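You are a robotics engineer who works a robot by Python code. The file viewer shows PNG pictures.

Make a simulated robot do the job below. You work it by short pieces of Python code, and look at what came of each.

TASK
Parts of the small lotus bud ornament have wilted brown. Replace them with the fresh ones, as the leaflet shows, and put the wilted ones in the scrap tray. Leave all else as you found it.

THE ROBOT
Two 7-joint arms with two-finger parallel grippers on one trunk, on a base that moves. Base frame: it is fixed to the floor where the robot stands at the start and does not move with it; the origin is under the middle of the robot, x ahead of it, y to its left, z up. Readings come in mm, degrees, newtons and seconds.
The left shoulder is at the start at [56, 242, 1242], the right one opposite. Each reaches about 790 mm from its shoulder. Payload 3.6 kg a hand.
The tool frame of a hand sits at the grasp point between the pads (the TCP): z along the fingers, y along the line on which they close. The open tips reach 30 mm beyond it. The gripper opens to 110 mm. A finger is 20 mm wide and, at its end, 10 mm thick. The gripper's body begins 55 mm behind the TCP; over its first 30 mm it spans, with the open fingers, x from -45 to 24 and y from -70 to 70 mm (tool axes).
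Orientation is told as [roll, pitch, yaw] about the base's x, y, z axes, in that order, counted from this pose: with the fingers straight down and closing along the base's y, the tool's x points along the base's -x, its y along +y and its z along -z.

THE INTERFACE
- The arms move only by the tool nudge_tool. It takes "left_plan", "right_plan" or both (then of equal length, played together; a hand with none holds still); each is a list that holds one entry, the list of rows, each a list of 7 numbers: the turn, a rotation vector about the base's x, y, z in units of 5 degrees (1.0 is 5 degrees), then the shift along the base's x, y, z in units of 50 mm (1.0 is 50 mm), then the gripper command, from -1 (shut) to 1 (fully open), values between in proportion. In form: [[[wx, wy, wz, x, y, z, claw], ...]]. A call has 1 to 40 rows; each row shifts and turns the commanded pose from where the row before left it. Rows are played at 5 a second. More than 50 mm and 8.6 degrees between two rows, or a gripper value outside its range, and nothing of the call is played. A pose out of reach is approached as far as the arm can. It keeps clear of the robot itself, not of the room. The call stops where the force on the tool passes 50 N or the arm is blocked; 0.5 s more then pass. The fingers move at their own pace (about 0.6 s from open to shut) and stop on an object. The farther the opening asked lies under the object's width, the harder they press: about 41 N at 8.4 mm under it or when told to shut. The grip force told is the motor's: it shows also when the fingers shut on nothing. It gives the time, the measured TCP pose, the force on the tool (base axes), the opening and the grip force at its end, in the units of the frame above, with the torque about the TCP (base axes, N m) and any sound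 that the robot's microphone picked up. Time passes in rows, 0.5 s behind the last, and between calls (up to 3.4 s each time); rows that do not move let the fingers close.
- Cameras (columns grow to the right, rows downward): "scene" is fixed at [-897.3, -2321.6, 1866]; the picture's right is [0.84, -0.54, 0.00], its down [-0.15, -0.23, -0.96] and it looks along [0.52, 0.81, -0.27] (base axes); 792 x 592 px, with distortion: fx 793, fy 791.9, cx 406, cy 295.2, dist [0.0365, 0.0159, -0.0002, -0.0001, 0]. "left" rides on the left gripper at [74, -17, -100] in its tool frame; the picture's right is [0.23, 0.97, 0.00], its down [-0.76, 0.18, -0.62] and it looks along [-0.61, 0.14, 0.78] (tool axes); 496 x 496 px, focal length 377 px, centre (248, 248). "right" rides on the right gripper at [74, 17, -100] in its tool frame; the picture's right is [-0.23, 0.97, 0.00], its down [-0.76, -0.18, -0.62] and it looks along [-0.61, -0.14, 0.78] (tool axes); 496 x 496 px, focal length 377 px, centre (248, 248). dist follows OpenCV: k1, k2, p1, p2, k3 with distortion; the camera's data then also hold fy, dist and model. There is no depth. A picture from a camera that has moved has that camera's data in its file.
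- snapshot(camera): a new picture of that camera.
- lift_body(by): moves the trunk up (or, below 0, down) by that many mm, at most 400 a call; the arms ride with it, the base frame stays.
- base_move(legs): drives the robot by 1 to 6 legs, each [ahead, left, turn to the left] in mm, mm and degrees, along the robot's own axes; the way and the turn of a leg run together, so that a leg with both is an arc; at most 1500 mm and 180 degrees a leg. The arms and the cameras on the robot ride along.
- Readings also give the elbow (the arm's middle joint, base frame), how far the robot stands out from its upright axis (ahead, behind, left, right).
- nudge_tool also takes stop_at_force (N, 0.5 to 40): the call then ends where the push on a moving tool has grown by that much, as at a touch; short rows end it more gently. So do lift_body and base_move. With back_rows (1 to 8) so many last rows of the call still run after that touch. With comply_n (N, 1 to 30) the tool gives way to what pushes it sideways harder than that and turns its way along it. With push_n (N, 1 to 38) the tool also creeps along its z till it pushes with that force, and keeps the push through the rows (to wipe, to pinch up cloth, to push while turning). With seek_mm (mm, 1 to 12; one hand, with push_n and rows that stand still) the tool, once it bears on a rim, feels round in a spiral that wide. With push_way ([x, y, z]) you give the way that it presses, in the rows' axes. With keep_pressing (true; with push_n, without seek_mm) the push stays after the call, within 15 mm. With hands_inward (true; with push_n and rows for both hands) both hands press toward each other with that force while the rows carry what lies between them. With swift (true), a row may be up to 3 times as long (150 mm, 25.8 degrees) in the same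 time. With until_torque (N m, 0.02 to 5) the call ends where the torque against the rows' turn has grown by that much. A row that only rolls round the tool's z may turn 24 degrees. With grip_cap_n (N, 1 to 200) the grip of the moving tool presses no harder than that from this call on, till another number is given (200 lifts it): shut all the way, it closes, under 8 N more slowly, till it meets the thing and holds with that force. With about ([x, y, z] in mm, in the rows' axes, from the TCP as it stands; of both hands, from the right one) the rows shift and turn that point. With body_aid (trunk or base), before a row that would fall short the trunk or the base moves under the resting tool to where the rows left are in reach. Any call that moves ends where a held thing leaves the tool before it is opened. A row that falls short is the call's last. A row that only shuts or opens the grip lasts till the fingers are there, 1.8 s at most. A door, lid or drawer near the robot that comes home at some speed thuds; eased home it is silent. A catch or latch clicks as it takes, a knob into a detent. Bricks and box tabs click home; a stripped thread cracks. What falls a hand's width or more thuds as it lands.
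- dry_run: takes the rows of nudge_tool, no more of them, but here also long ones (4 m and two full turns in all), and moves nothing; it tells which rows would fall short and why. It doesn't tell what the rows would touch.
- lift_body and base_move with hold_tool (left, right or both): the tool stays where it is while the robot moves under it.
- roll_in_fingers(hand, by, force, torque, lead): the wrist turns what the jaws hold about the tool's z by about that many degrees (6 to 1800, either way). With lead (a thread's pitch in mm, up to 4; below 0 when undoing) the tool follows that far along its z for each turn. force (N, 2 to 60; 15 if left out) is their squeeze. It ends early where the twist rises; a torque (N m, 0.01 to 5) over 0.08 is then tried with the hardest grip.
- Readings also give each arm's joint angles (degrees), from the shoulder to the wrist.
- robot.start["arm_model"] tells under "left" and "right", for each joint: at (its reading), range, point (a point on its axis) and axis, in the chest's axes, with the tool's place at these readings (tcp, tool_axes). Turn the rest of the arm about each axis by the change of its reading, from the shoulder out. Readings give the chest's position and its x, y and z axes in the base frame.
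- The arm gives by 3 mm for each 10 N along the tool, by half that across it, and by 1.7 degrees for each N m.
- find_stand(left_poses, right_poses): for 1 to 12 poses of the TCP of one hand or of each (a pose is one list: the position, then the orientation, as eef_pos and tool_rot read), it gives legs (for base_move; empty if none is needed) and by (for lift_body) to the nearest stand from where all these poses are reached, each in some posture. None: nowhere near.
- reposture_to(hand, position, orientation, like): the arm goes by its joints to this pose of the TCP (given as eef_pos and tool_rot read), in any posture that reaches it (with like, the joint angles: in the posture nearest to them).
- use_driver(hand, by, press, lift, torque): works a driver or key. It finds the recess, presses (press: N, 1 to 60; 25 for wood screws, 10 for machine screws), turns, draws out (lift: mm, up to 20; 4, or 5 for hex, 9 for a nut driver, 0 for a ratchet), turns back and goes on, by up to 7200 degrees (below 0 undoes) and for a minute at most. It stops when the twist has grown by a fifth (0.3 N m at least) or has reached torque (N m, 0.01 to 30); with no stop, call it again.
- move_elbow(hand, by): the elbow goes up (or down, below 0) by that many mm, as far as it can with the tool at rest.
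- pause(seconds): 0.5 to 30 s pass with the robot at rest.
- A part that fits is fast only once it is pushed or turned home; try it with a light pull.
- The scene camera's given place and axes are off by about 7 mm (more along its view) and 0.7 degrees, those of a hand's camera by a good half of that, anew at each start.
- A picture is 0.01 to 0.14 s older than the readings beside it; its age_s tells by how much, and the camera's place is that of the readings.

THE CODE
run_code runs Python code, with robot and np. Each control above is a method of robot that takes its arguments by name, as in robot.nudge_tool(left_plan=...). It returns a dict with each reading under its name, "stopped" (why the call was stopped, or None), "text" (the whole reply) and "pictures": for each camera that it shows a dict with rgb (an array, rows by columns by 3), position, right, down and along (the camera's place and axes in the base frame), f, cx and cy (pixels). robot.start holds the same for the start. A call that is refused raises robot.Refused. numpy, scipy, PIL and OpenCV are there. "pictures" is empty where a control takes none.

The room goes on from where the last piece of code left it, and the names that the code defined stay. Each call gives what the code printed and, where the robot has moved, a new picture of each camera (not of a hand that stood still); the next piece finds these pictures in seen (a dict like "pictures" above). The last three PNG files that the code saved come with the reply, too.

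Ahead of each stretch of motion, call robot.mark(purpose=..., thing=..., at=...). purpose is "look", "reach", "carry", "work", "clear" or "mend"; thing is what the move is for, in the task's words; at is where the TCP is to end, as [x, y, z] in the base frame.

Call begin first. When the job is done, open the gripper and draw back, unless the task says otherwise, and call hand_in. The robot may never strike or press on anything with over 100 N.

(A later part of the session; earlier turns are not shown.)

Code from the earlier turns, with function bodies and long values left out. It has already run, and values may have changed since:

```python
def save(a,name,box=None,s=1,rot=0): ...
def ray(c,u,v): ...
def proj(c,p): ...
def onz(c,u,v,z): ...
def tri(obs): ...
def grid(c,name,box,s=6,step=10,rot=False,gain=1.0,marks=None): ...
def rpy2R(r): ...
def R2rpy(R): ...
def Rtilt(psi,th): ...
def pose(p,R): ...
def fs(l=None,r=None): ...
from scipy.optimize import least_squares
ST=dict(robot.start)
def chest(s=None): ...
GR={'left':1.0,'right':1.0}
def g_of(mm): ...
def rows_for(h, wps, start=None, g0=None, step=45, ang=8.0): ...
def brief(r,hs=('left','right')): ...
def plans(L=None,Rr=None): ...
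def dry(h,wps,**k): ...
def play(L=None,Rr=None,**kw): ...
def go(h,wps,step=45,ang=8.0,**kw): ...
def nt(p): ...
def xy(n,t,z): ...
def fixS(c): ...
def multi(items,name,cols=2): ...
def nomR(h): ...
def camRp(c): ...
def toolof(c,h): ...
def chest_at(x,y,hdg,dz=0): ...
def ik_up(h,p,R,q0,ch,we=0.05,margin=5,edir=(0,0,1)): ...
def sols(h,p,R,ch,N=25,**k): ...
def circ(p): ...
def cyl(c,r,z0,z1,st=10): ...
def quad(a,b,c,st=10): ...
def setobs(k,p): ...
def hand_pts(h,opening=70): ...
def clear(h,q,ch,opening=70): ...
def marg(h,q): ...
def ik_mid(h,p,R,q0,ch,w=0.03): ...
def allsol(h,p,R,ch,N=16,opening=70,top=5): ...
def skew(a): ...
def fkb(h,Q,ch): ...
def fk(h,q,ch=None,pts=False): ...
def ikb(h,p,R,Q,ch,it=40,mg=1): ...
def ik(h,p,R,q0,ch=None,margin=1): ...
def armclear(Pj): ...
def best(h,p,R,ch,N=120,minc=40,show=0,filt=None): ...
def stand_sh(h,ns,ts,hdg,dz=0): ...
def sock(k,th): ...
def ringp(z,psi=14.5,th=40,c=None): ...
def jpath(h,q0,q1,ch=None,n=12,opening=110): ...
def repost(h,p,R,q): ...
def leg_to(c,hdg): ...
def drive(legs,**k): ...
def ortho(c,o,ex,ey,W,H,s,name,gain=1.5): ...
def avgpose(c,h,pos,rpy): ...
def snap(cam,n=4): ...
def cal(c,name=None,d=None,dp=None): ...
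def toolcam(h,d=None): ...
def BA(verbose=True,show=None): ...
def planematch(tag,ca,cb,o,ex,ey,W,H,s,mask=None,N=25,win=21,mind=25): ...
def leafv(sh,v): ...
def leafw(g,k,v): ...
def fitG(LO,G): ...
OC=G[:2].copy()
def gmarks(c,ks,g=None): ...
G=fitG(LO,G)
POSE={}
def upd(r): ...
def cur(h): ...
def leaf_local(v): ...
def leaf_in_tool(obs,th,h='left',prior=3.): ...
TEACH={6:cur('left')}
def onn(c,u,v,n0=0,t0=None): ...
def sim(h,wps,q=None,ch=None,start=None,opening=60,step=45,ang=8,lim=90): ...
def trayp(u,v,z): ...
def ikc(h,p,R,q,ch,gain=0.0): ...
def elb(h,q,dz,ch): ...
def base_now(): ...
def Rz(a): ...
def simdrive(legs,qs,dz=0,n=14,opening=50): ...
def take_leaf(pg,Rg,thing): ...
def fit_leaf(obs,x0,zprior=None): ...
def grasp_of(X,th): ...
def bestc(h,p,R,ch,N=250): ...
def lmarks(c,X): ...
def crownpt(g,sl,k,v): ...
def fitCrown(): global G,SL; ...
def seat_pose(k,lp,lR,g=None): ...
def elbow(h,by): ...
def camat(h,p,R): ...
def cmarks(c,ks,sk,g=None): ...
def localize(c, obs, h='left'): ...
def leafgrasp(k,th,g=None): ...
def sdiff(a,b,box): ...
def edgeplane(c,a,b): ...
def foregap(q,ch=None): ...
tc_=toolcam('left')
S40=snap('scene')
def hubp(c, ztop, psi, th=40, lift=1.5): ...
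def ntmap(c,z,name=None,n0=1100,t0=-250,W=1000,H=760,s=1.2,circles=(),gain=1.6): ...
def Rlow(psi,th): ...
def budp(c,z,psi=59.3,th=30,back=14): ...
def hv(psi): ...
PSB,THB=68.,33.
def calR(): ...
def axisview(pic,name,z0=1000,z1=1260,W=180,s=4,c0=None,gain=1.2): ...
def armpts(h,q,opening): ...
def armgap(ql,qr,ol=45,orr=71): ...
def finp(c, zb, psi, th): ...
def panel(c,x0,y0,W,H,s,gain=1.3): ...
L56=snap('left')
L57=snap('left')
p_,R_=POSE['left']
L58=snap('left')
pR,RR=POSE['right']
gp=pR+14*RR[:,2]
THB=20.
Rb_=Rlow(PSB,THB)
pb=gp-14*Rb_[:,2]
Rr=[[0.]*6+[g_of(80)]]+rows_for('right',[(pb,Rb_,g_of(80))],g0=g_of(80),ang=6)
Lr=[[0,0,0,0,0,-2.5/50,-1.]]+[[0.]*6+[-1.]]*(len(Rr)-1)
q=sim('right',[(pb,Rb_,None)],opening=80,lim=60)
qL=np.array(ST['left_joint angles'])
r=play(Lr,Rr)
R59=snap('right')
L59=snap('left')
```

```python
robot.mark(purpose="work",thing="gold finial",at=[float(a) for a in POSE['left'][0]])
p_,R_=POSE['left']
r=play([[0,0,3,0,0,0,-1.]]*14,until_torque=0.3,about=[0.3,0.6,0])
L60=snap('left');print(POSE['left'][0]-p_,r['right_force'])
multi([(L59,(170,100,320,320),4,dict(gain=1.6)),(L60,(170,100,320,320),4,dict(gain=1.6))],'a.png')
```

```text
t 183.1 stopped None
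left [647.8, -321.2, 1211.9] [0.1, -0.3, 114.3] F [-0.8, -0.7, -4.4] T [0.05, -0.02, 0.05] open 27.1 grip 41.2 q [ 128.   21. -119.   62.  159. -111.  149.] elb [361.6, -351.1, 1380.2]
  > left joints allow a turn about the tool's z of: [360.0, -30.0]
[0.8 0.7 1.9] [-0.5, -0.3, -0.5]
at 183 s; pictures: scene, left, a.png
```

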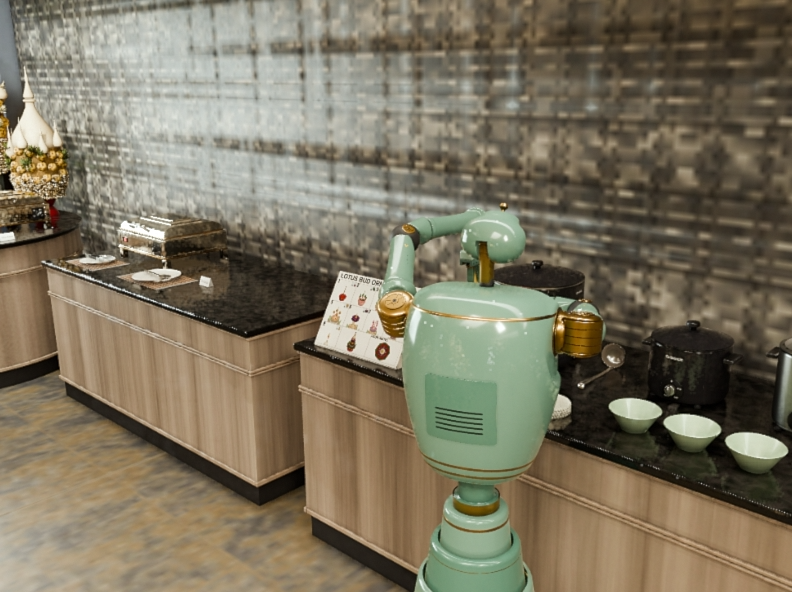

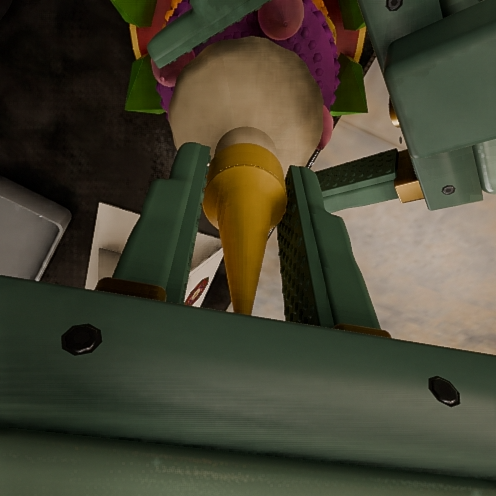

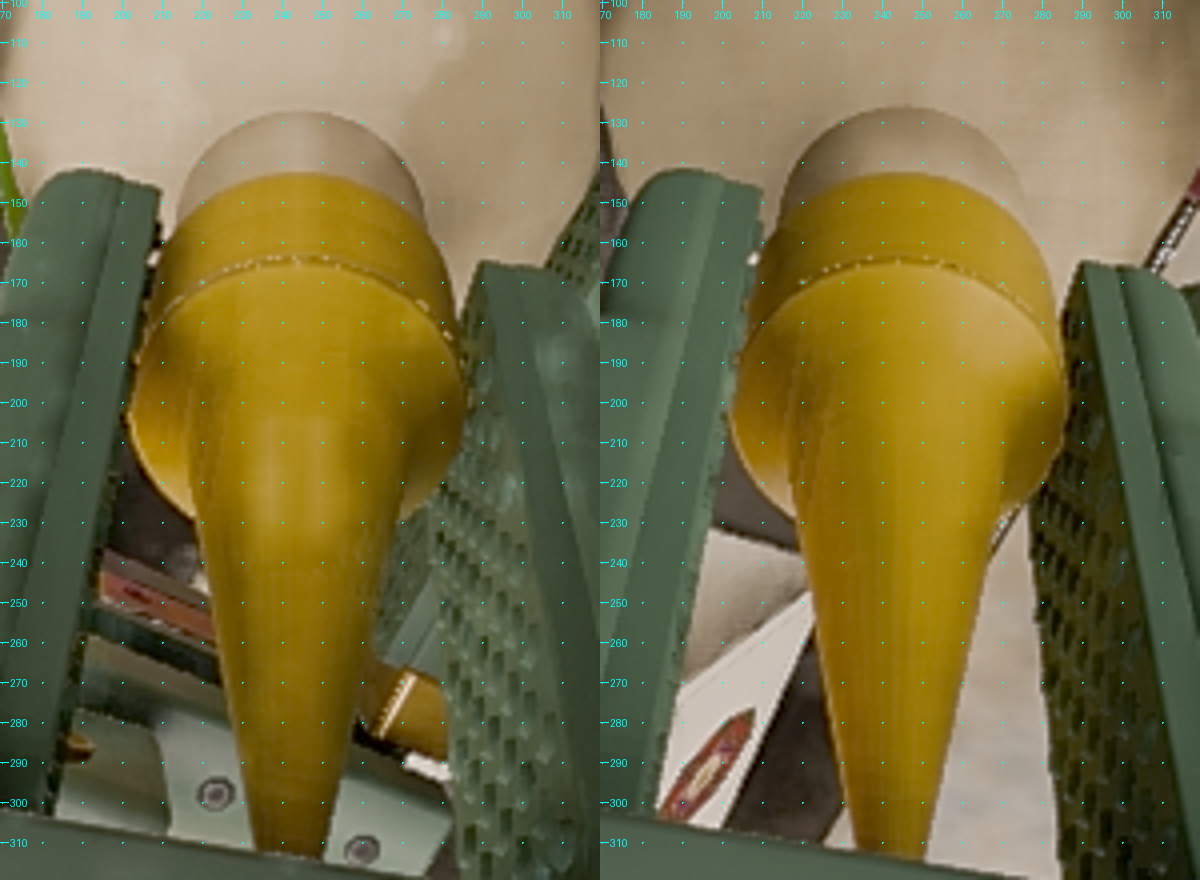

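```python
multi([(L59,(100,0,200,100),6.4,dict(gain=1.8,marks=cmarks(L59,range(8),[]))),(L59,(300,0,400,100),6.4,dict(gain=1.8,marks=cmarks(L59,range(8),[]))),(L60,(100,20,200,120),6.4,dict(gain=1.8,marks=cmarks(L60,range(8),[]))),(L60,(290,20,390,120),6.4,dict(gain=1.8,marks=cmarks(L60,range(8),[])))],'a.png')
for nm,c in(('L59',L59),('L60',L60)):
    cc=cal(c);print(nm,c['tp'],{k:np.round(proj(cc,leafw(G,k,'t')),1).tolist() for k in range(8)})
print(sdiff(R59,snap('right'),(150,20,330,250)))
```

```text
L59 [ 646.9 -322.7 1209.4] {0: [396.4, 34.5], 1: [358.6, -100.9], 2: [225.4, -154.3], 3: [114.2, -61.8], 4: [108.2, 72.5], 5: [172.8, 159.6], 6: [262.0, 182.0], 7: [347.3, 140.0]}
L60 [ 647.4 -320.6 1211.5] {0: [100.6, -15.9], 1: [123.9, 107.4], 2: [200.2, 173.1], 3: [290.5, 174.4], 4: [367.8, 111.3], 5: [393.8, -10.5], 6: [319.8, -133.3], 7: [178.1, -136.3]}
[0.8, 0.12]
at 183 s; pictures: a.png
```

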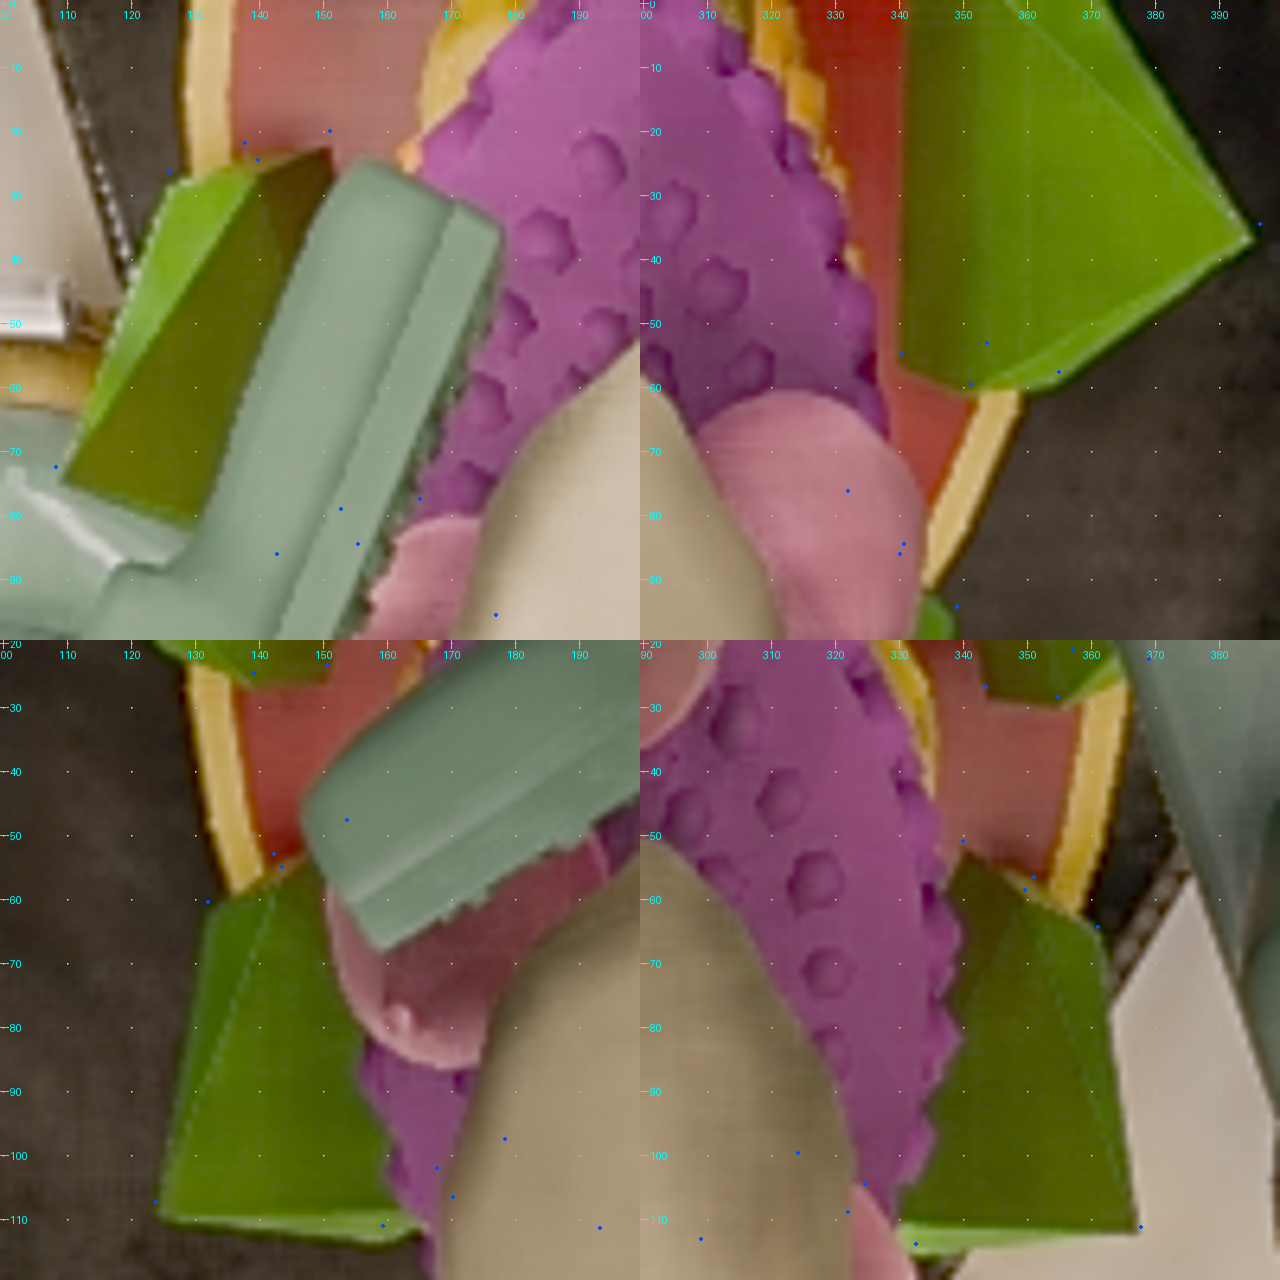

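```python
p_,R_=POSE['left']
r=upd(robot.roll_in_fingers(hand='left',by=-720,force=30,lead=-2.0));brief(r,['left']);print(r['right_force'])
L61=snap('left');print(POSE['left'][0]-p_)
multi([(L60,(170,100,320,320),4,dict(gain=1.6)),(L61,(170,100,320,320),4,dict(gain=1.6))],'a.png')
```

```text
t 236.4 stopped None
left [647.8, -322.7, 1214.5] [-0.4, 0.1, 114.3] F [-0.2, -0.2, -0.2] T [0.0, -0.02, 0.02] open 42.1 grip 0.0 q [ 130.   20. -122.   63.  161. -108.  147.] elb [358.3, -357.6, 1388.9]
  > fingers rolled: -720.0
  > strokes: 5
[-0.3, -0.7, 0.4]
[ 0.  -1.5  2.6]
at 236 s; pictures: scene, left, a.png
```

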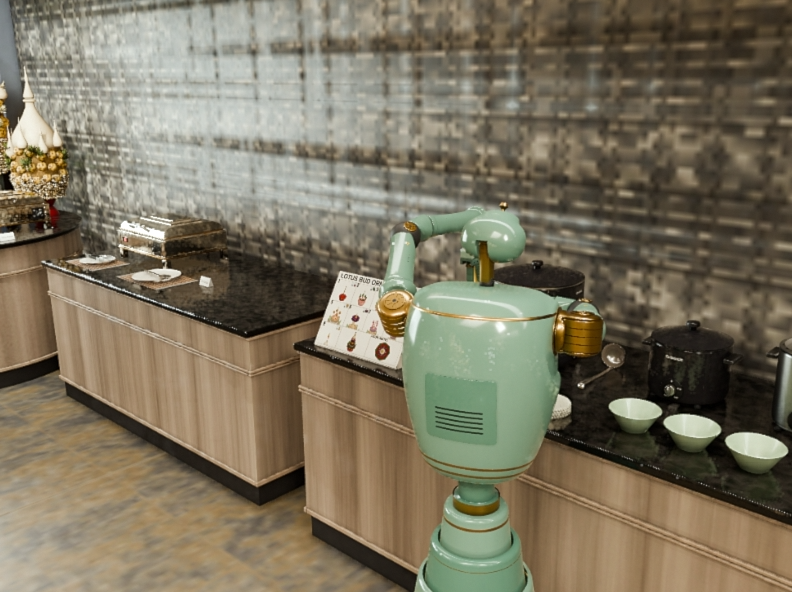

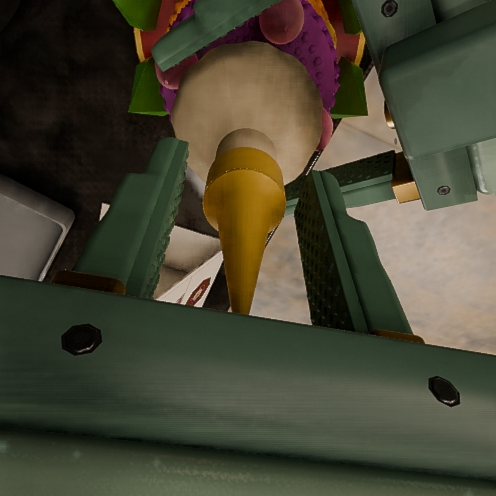

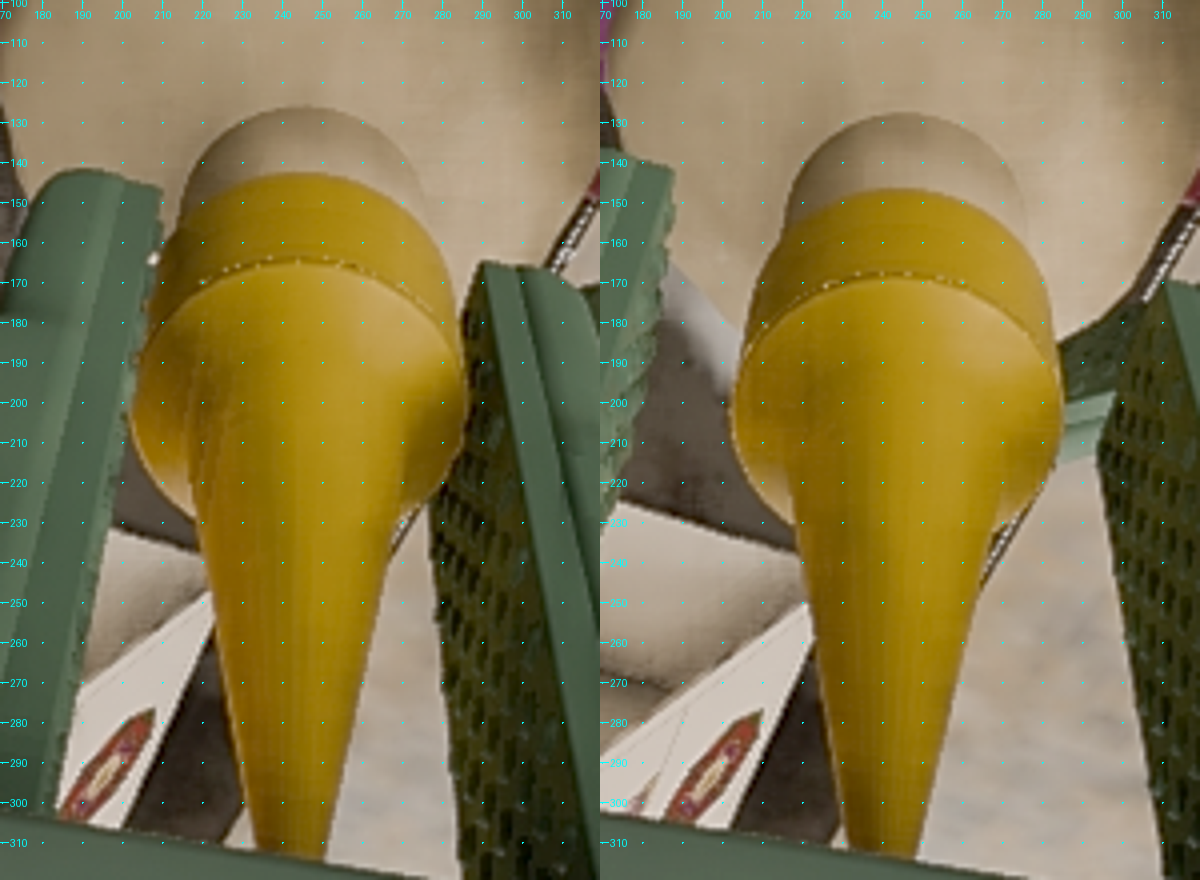

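```python
def circfit(c,pts,R,r=None,x0=None,z=None):
    # horizontal circle (axis = third column of R, in the camera dict's frame) through edge pixels; returns centre, radius
    def f(x):
        cen=x[:3];rr=r if r is not None else x[3];out=[]
        for u,v in pts:
            o,d=ray(c,u,v);s=((cen-o)@R[:,2])/(d@R[:,2]);out.append(np.linalg.norm(o+s*d-cen)-rr)
        if z is not None: out.append((cen@R[:,2]-z)*100)
        return out
    s=least_squares(f,np.r_[x0,[] if r is not None else [14.]]);print(np.round(s.x,2).tolist(),'res',np.round(s.fun,2).tolist());return s.x
I3=np.eye(3)
circfit(tc_,[(243.5,163.3),(201.7,201),(286,200),(220,169.5),(263,166),(217.5,229.5),(270,228)],I3,13.9,[0,0,12])
circfit(tc_,[(243.5,167.3),(202,203),(285.3,203),(210.5,180.5),(260,169.5),(217.5,231),(269.5,229.5)],I3,13.9,[0,0,12])
```

```text
[0.5, -0.13, 13.18] res [-0.08, -0.23, -0.08, -0.14, 0.36, 0.36, -0.21]
[-1.73, 0.24, 15.14] res [-0.13, -0.13, 0.13, -0.05, 0.17, 0.27, -0.28]
at 236 s; pictures: none, as the robot has not moved
```

```python
GR['left']=g_of(42)
TURNED=962
def roll_rows(deg,g,dz=0,per=23.5):
    n=int(np.ceil(abs(deg)/per));return [[0,0,deg/n/5,0,0,dz/n/50,g]]*n
def unscrew(shift,first=False,deg=300):
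    global TURNED
    go_=g_of(38)
    rows=([] if first else [[0,0,0,0,0,-1.5/50,go_]])+[[0,0,0,*(np.array(shift)/50),go_]]*(1 if np.any(shift) else 0)
    rows+=roll_rows(-deg,go_)+[[0.]*6+[-1.]]+roll_rows(deg,-1.,dz=1.3*deg/360)+[[0,0,0,0,0,1.5/50,-1.]]+[[0.]*6+[-1.]]*2
    r=play([[float(a) for a in x] for x in rows]);TURNED+=deg;return r
p_,R_=POSE['left']
r=unscrew(R_@np.array([-1.7,0.25,0]),first=True)
L62=snap('left');print(POSE['left'][0]-p_,TURNED)
multi([(L60,(170,100,320,320),4,dict(gain=1.6)),(L62,(170,100,320,320),4,dict(gain=1.6))],'a.png')
```

```text
t 243.3 stopped None
left [646.5, -320.5, 1213.4] [-0.4, 0.0, 114.6] F [3.1, -1.4, -8.9] T [-0.14, 0.05, 0.0] open 27.0 grip 41.1 q [ 128.   22. -117.   63.  158. -112.  150.] elb [358.6, -351.6, 1379.6]
  > left joints allow a turn about the tool's z of: [360.0, -20.0]
[-1.3  2.2 -1.1] 1262
at 243 s; pictures: scene, left, a.png
```

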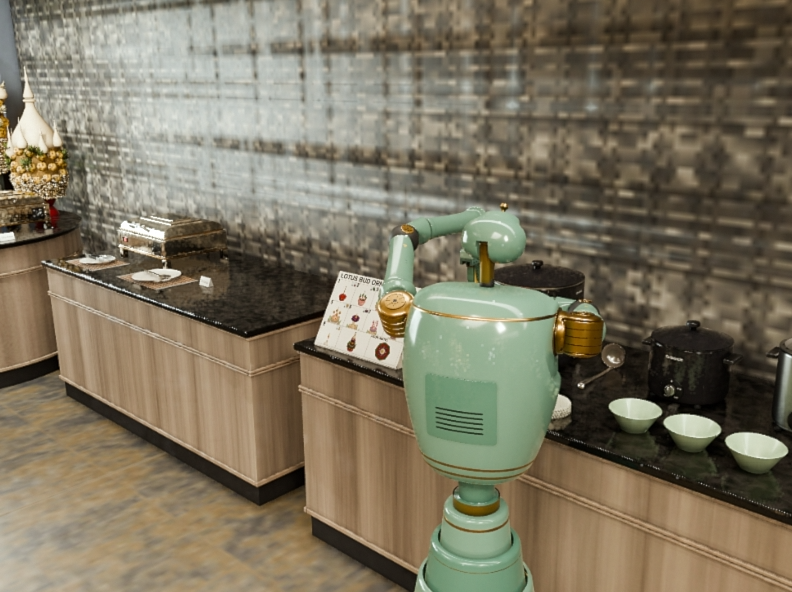

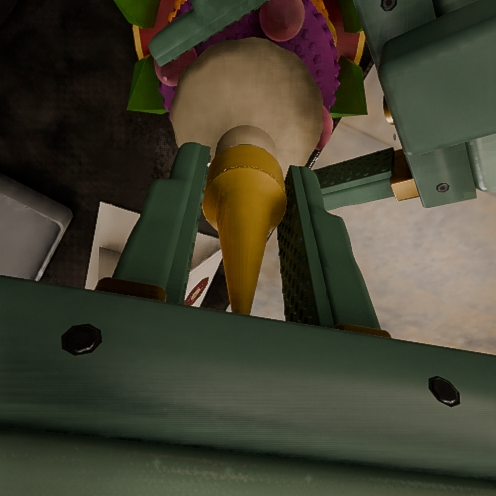

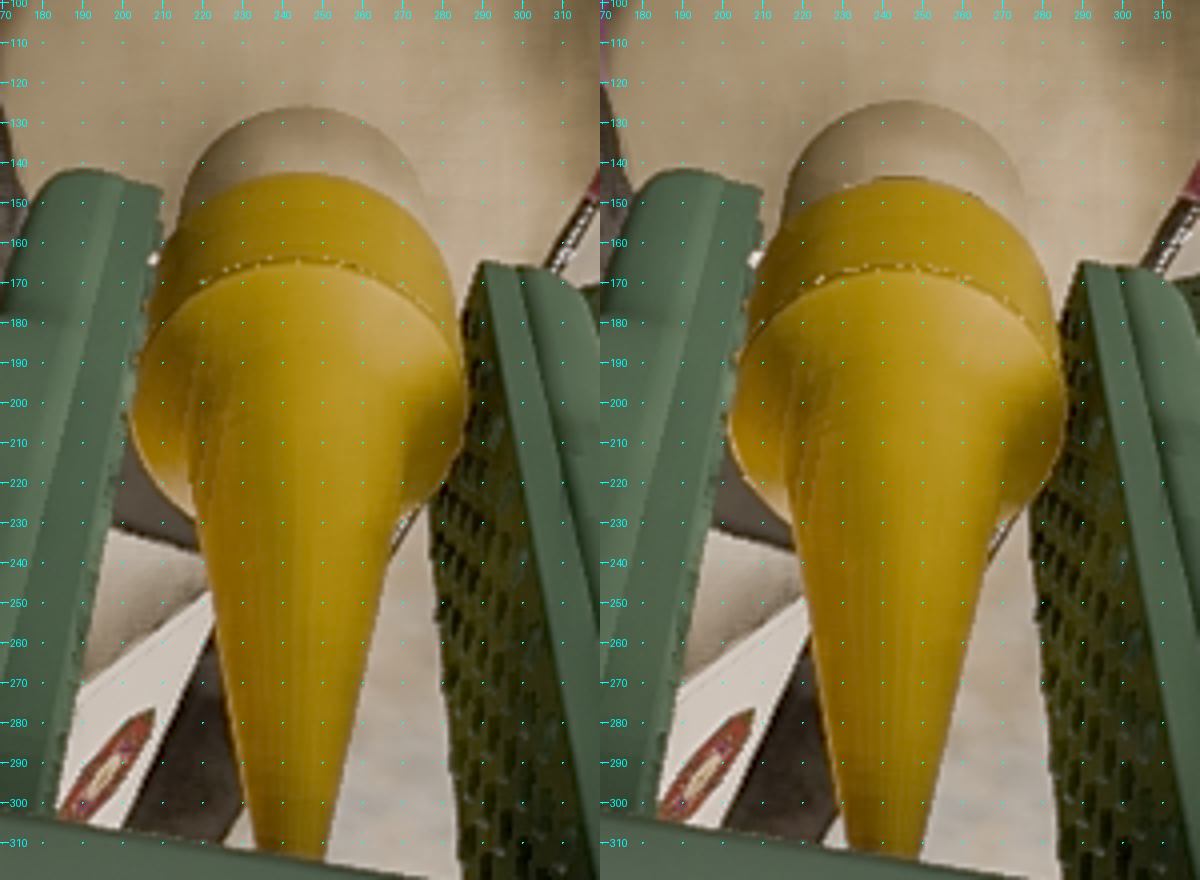

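```python
def edges(c,u0=241,u1=248):
    a=c['rgb'][100:180,u0:u1].astype(float).mean(1);lum=a.mean(1);sat=(a[:,0]-a[:,2])/(a.sum(1))
    def pk(sig,lo,hi):
        d=np.diff(sig)[lo-100:hi-100];i=d.argmax();w=np.clip(d[max(i-2,0):i+3],0,None);return lo+0.5+(w*np.arange(max(i-2,0),max(i-2,0)+len(w))).sum()/w.sum()
    return pk(-lum,118,133),pk(sat,136,152)
def zof(u,v,x):
    o,d=ray(tc_,u,v);s=(x-o[0])/d[0];return (o+s*d)[2]
for nm,deg,x in[('L53',0,0.5),('L56',0,.5),('L57',32,.5),('L59',32,.5),('L60',242,.5),('L61',962,-1.7),('L62',1262,0)]:
    a,b=edges(globals()[nm]);print(nm,deg,round(a,2),round(b,2),round(b-a,2),'mm',round(zof(244,a,x+12.3)-zof(244,b,x+13.7),2))
S62=snap('scene',8)
multi([(S40,(462,262,486,300),16,dict(step=10)),(S62,(455,250,490,290),15,dict(step=10))],'a.png')
```

```text
L53 0 122.6 137.65 15.05 mm 17.87
L56 0 126.8 142.83 16.04 mm 17.95
L57 32 127.3 142.88 15.58 mm 17.49
L59 32 127.26 142.91 15.66 mm 17.56
L60 242 126.13 142.96 16.83 mm 18.72
L61 962 127.8 146.95 19.15 mm 20.97
L62 1262 124.64 144.0 19.37 mm 21.24
at 243 s; pictures: a.png
```

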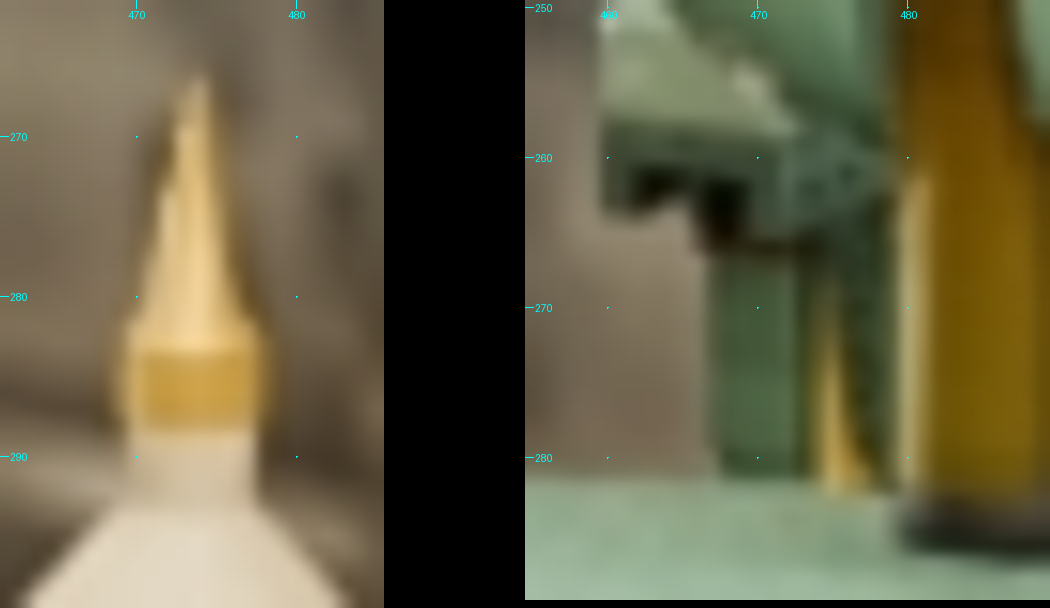

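```python
def unscrew(shift,deg=300,test=0.5):
    global TURNED
    go_=g_of(38)
    rows=[[0,0,0,*(np.array(shift)/50),go_]]+roll_rows(-deg,go_)+[[0.]*6+[-1.]]+roll_rows(deg,-1.,dz=1.1*deg/360+test)+[[0.]*6+[-1.]]*2
    r=play([[float(a) for a in x] for x in rows]);TURNED+=deg;return r
p_,R_=POSE['left']
r=unscrew([0.3,-0.15,-0.5])
L63=snap('left');print(POSE['left'][0]-p_,TURNED);a,b=edges(L63);print(a,b,zof(244,a,12.3)-zof(244,b,13.7))
multi([(L62,(170,100,320,320),4,dict(gain=1.6)),(L63,(170,100,320,320),4,dict(gain=1.6))],'a.png')
```

```text
t 251.6 stopped None
left [646.9, -319.8, 1218.6] [-0.4, 0.1, 114.6] F [1.2, -0.5, -0.8] T [0.0, 0.0, -0.03] open 26.4 grip 40.4 q [ 129.   21. -118.   62.  160. -112.  150.] elb [358.2, -351.4, 1385.6]
  > left joints allow a turn about the tool's z of: [360.0, -20.0]
[0.4 0.7 5.2] 1562
120.19270833333333 141.49192866908925 23.838013589326238
at 252 s; pictures: scene, left, a.png
```

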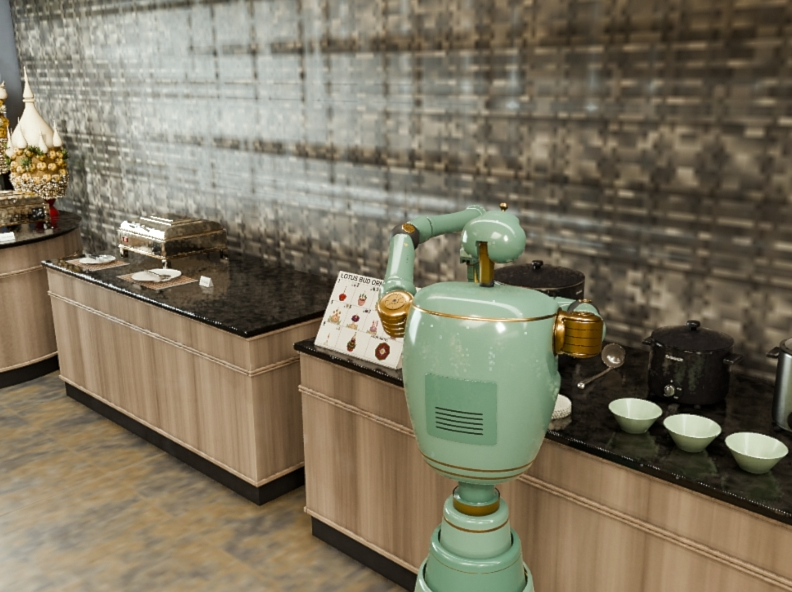

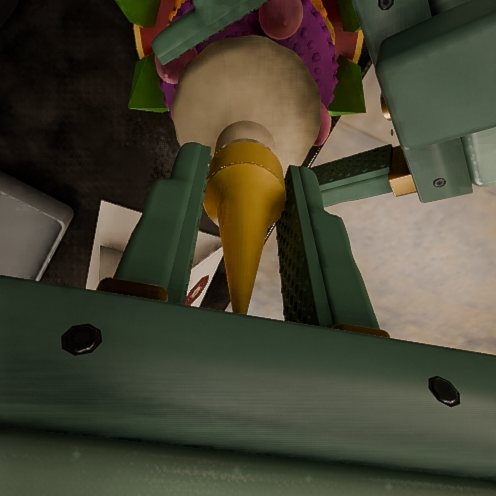

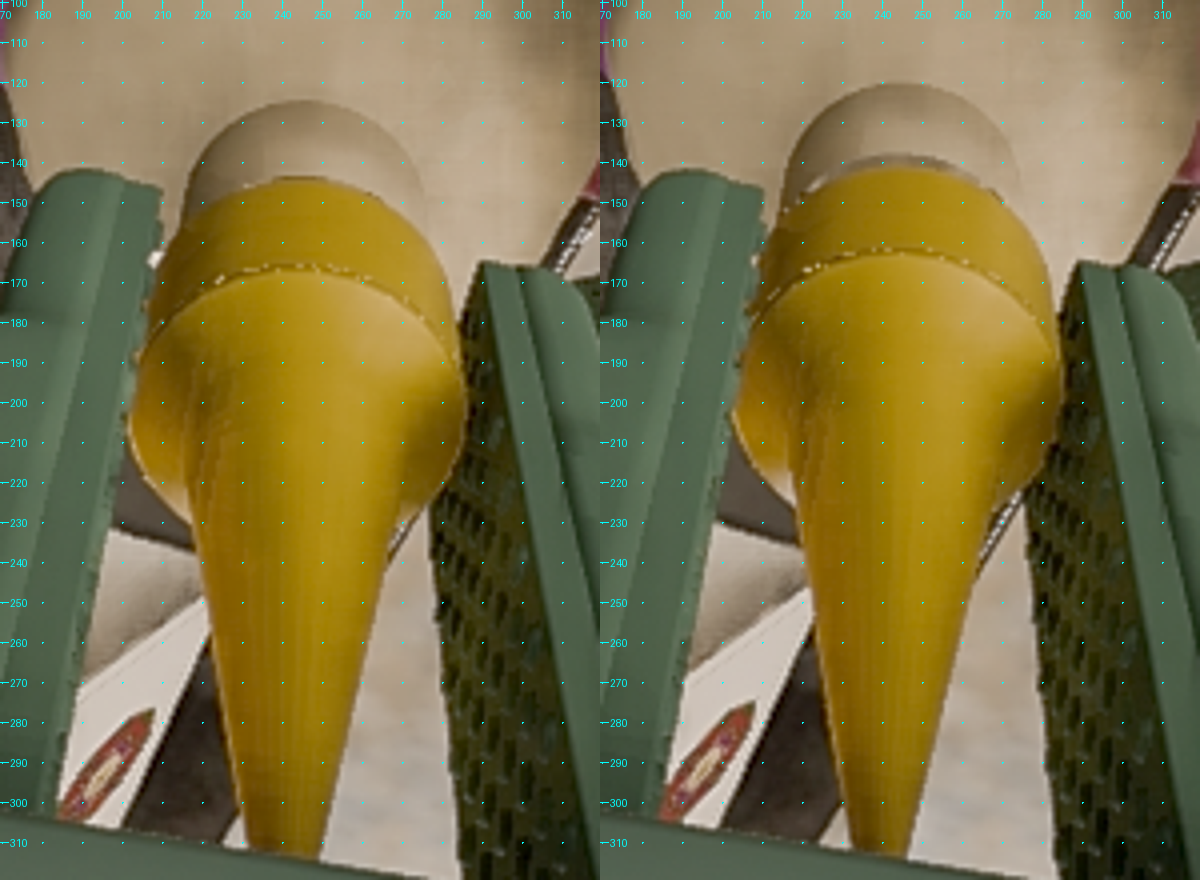

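```python
TEACH['fin_free']=POSE['left'];LFIN=L63
circfit(tc_,[(243.5,161.3),(202.3,200),(284.5,198),(221,167),(267,165),(217.5,226),(269.5,226)],I3,13.9,[0,0,12])
robot.mark(purpose="carry",thing="gold finial, to set aside",at=[float(a) for a in xy(480,-690,880)])
p_,R_=POSE['left']
r=go('left',[(p_+[0,0,28],R_,None,7)],stop_at_force=5)
L64=snap('left');print(POSE['left'][0]-p_)
grid(L64,'a.png',(170,60,320,260),5,gain=1.6)
```

```text
[0.25, -0.06, 15.24] res [-0.16, -0.16, -0.41, -0.17, 0.6, 0.24, 0.02]
t 253.2 stopped None
left [648.6, -319.9, 1246.9] [-0.3, 0.1, 114.5] F [0.2, 0.7, -0.8] T [-0.01, 0.0, -0.01] open 26.4 grip 41.1 q [ 130.   19. -118.   57.  164. -117.  150.] elb [362.2, -361.3, 1391.8]
  > left joints allow a turn about the tool's z of: [360.0, -20.0]
[ 1.7 -0.1 28.3]
at 253 s; pictures: scene, left, a.png
```

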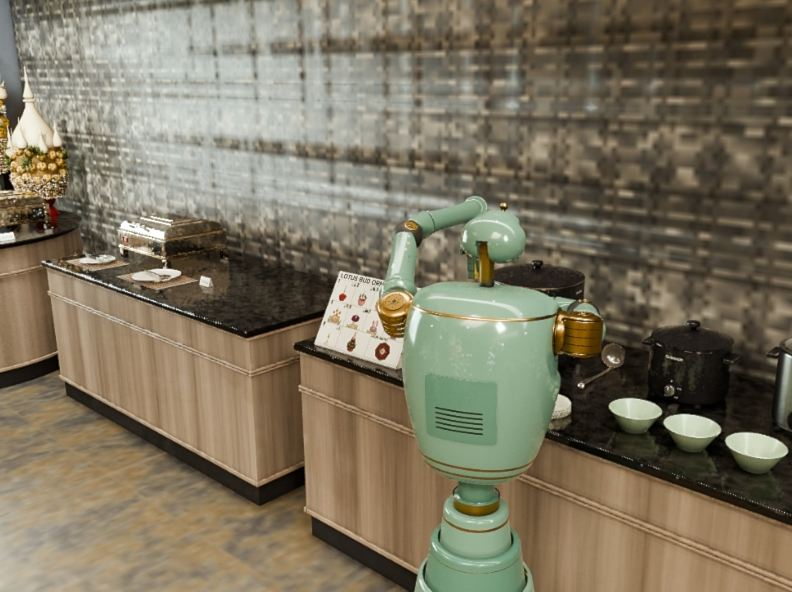

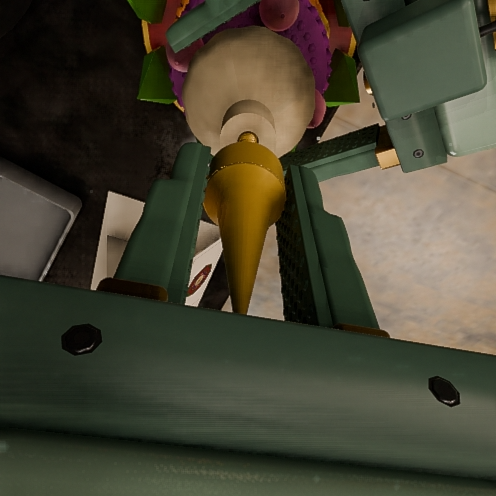

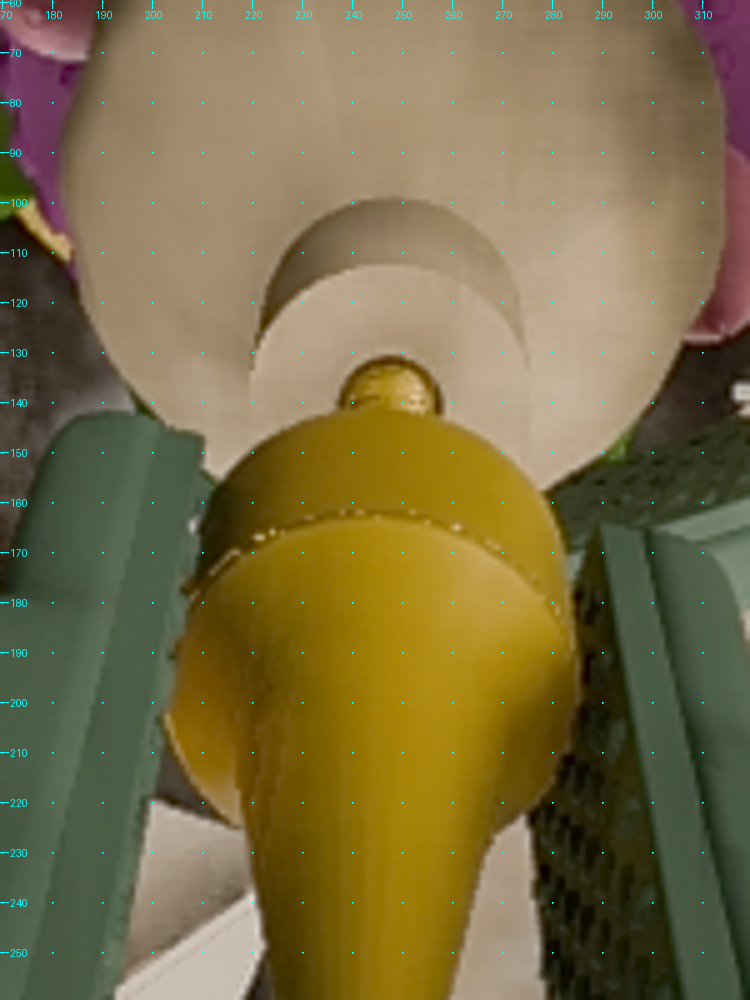

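```python
wl=[(xy(500,-430,1250),Rtilt(254,90),None),(xy(465,-350,1245),Rtilt(214,90),None)]
q=sim('left',wl,opening=27,lim=90);print(armgap(q,np.array(ST['right_joint angles']),27,80))
pR,RR=POSE['right'];print('axis in right tool',RR.T@(np.r_[OC,1128]-pR))
Lr=rows_for('left',wl,ang=8.4);n=len(Lr)
Rr=[[0.]*6+[g_of(80)]]*(n-6)+[[0.]*6+[-1.]]*6
r=play(Lr,Rr,grip_cap_n=36)
R65=snap('right');L65=snap('left');axisview(R65,'a.png',z0=1050,z1=1200,W=140,s=5)
```

```text
[ 500. -430. 1250.] 6 r q [ 127.   29. -108.   61.  159. -127.  113.] err 0.0 dq 6 E [ 220. -404. 1371.] {'stack': (5, 'hand')}
[ 465. -350. 1245.] 5 r q [ 121.   39.  -96.   60.  155. -139.   73.] err 0.0 dq 8 E [ 192. -365. 1339.] {'stack': (50, 'hand')}
(120, [466.0, -369.0, 1223.0])
axis in right tool [-1.4 -1.9 12.2]
t 255.6 stopped None
left [543.2, -204.3, 1244.3] [-0.4, 0.2, 34.0] F [-0.5, 0.0, -0.6] T [-0.04, -0.01, -0.01] open 26.4 grip 41.4 q [ 118.   40.  -93.   62.  153. -139.   74.] elb [284.0, -294.3, 1339.9]
right [642.0, -330.9, 1130.7] [0.4, -69.8, 67.6] F [0.1, -0.1, 0.5] T [0.02, 0.01, -0.02] open 70.2 grip 32.1 q [ 86.  -2. -87.  84.  34. -67.  92.] elb [699.4, -759.1, 1191.2]
  > left joints allow a turn about the tool's z of: [260.0, -120.0]
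  > right joints allow a turn about the tool's z of: [130.0, -320.0]
view from [ 429. -582. 1096.] ex [0.85, -0.53, 0.0]
at 256 s; pictures: scene, right, left, a.png
```

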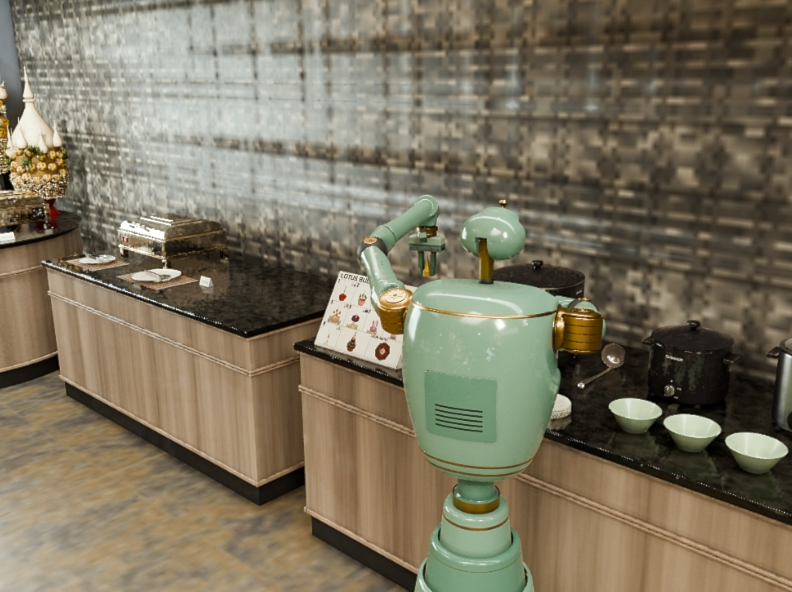

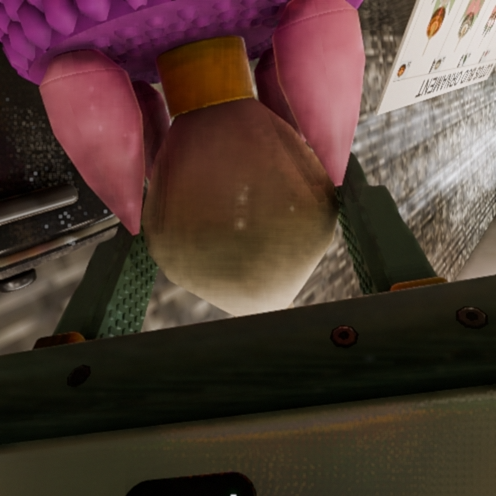

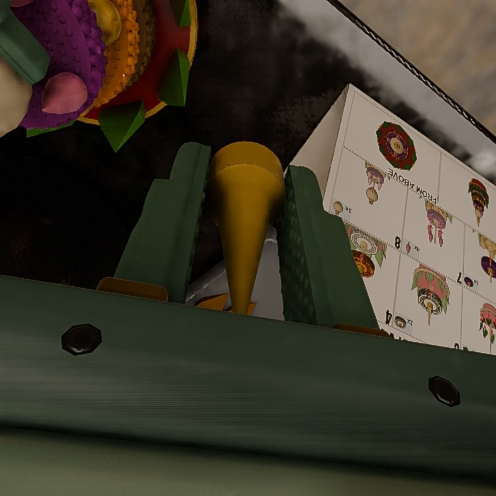

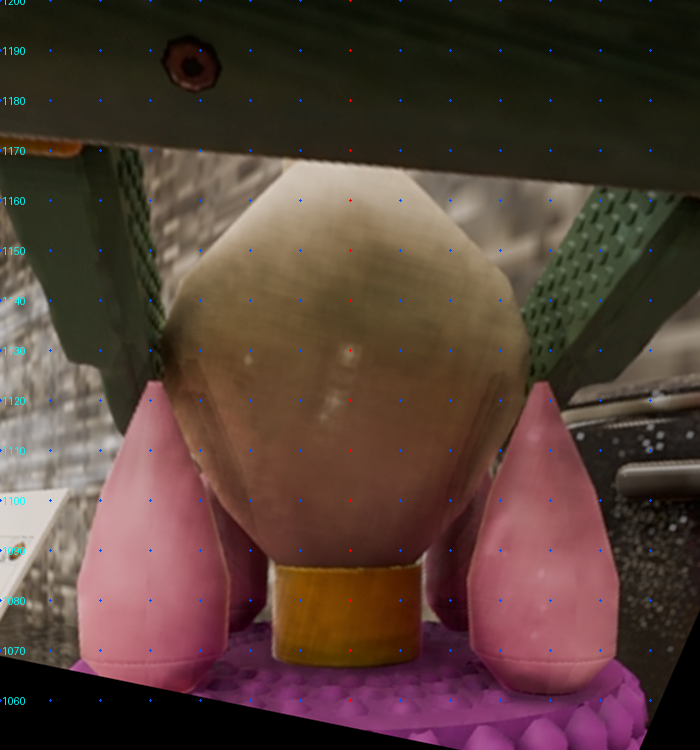

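```python
TEACH['bud']=POSE['right'];RBUD=R65
robot.mark(purpose="carry",thing="lotus bud, off the rod",at=[float(a) for a in xy(540,-1000,1200)])
p_,R_=POSE['right']
Rr=rows_for('right',[(p_+[0,0,114],R_,None,8.2)]);n=len(Rr)
Lr=[[0,0,-180/n/5,0,0,0,-1.]]*n
r=play(Lr,Rr,stop_at_force=9)
R66=snap('right');L66=snap('left');print(POSE['right'][0]-p_);axisview(R66,'a.png',z0=1150,z1=1290,W=120,s=6,gain=1.4)
```

```text
t 260.5 stopped None
left [543.0, -203.6, 1242.3] [-0.3, -0.4, -146.0] F [0.0, 0.3, -1.4] T [0.0, 0.04, 0.02] open 26.4 grip 41.0 q [ 112.   40.  -84.   62.  152. -146. -100.] elb [288.2, -289.8, 1325.0]
right [642.2, -331.7, 1246.2] [0.2, -69.8, 67.6] F [0.0, 0.1, -1.0] T [0.01, 0.02, -0.01] open 70.2 grip 32.3 q [ 97.  -3. -80.  83.  50. -72.  85.] elb [700.3, -755.7, 1261.7]
  > left joints allow a turn about the tool's z of: [80.0, -300.0]
  > right joints allow a turn about the tool's z of: [120.0, -320.0]
[  0.2  -0.8 115.5]
view from [ 429. -582. 1211.] ex [0.85, -0.53, 0.0]
at 261 s; pictures: scene, right, left, a.png
```

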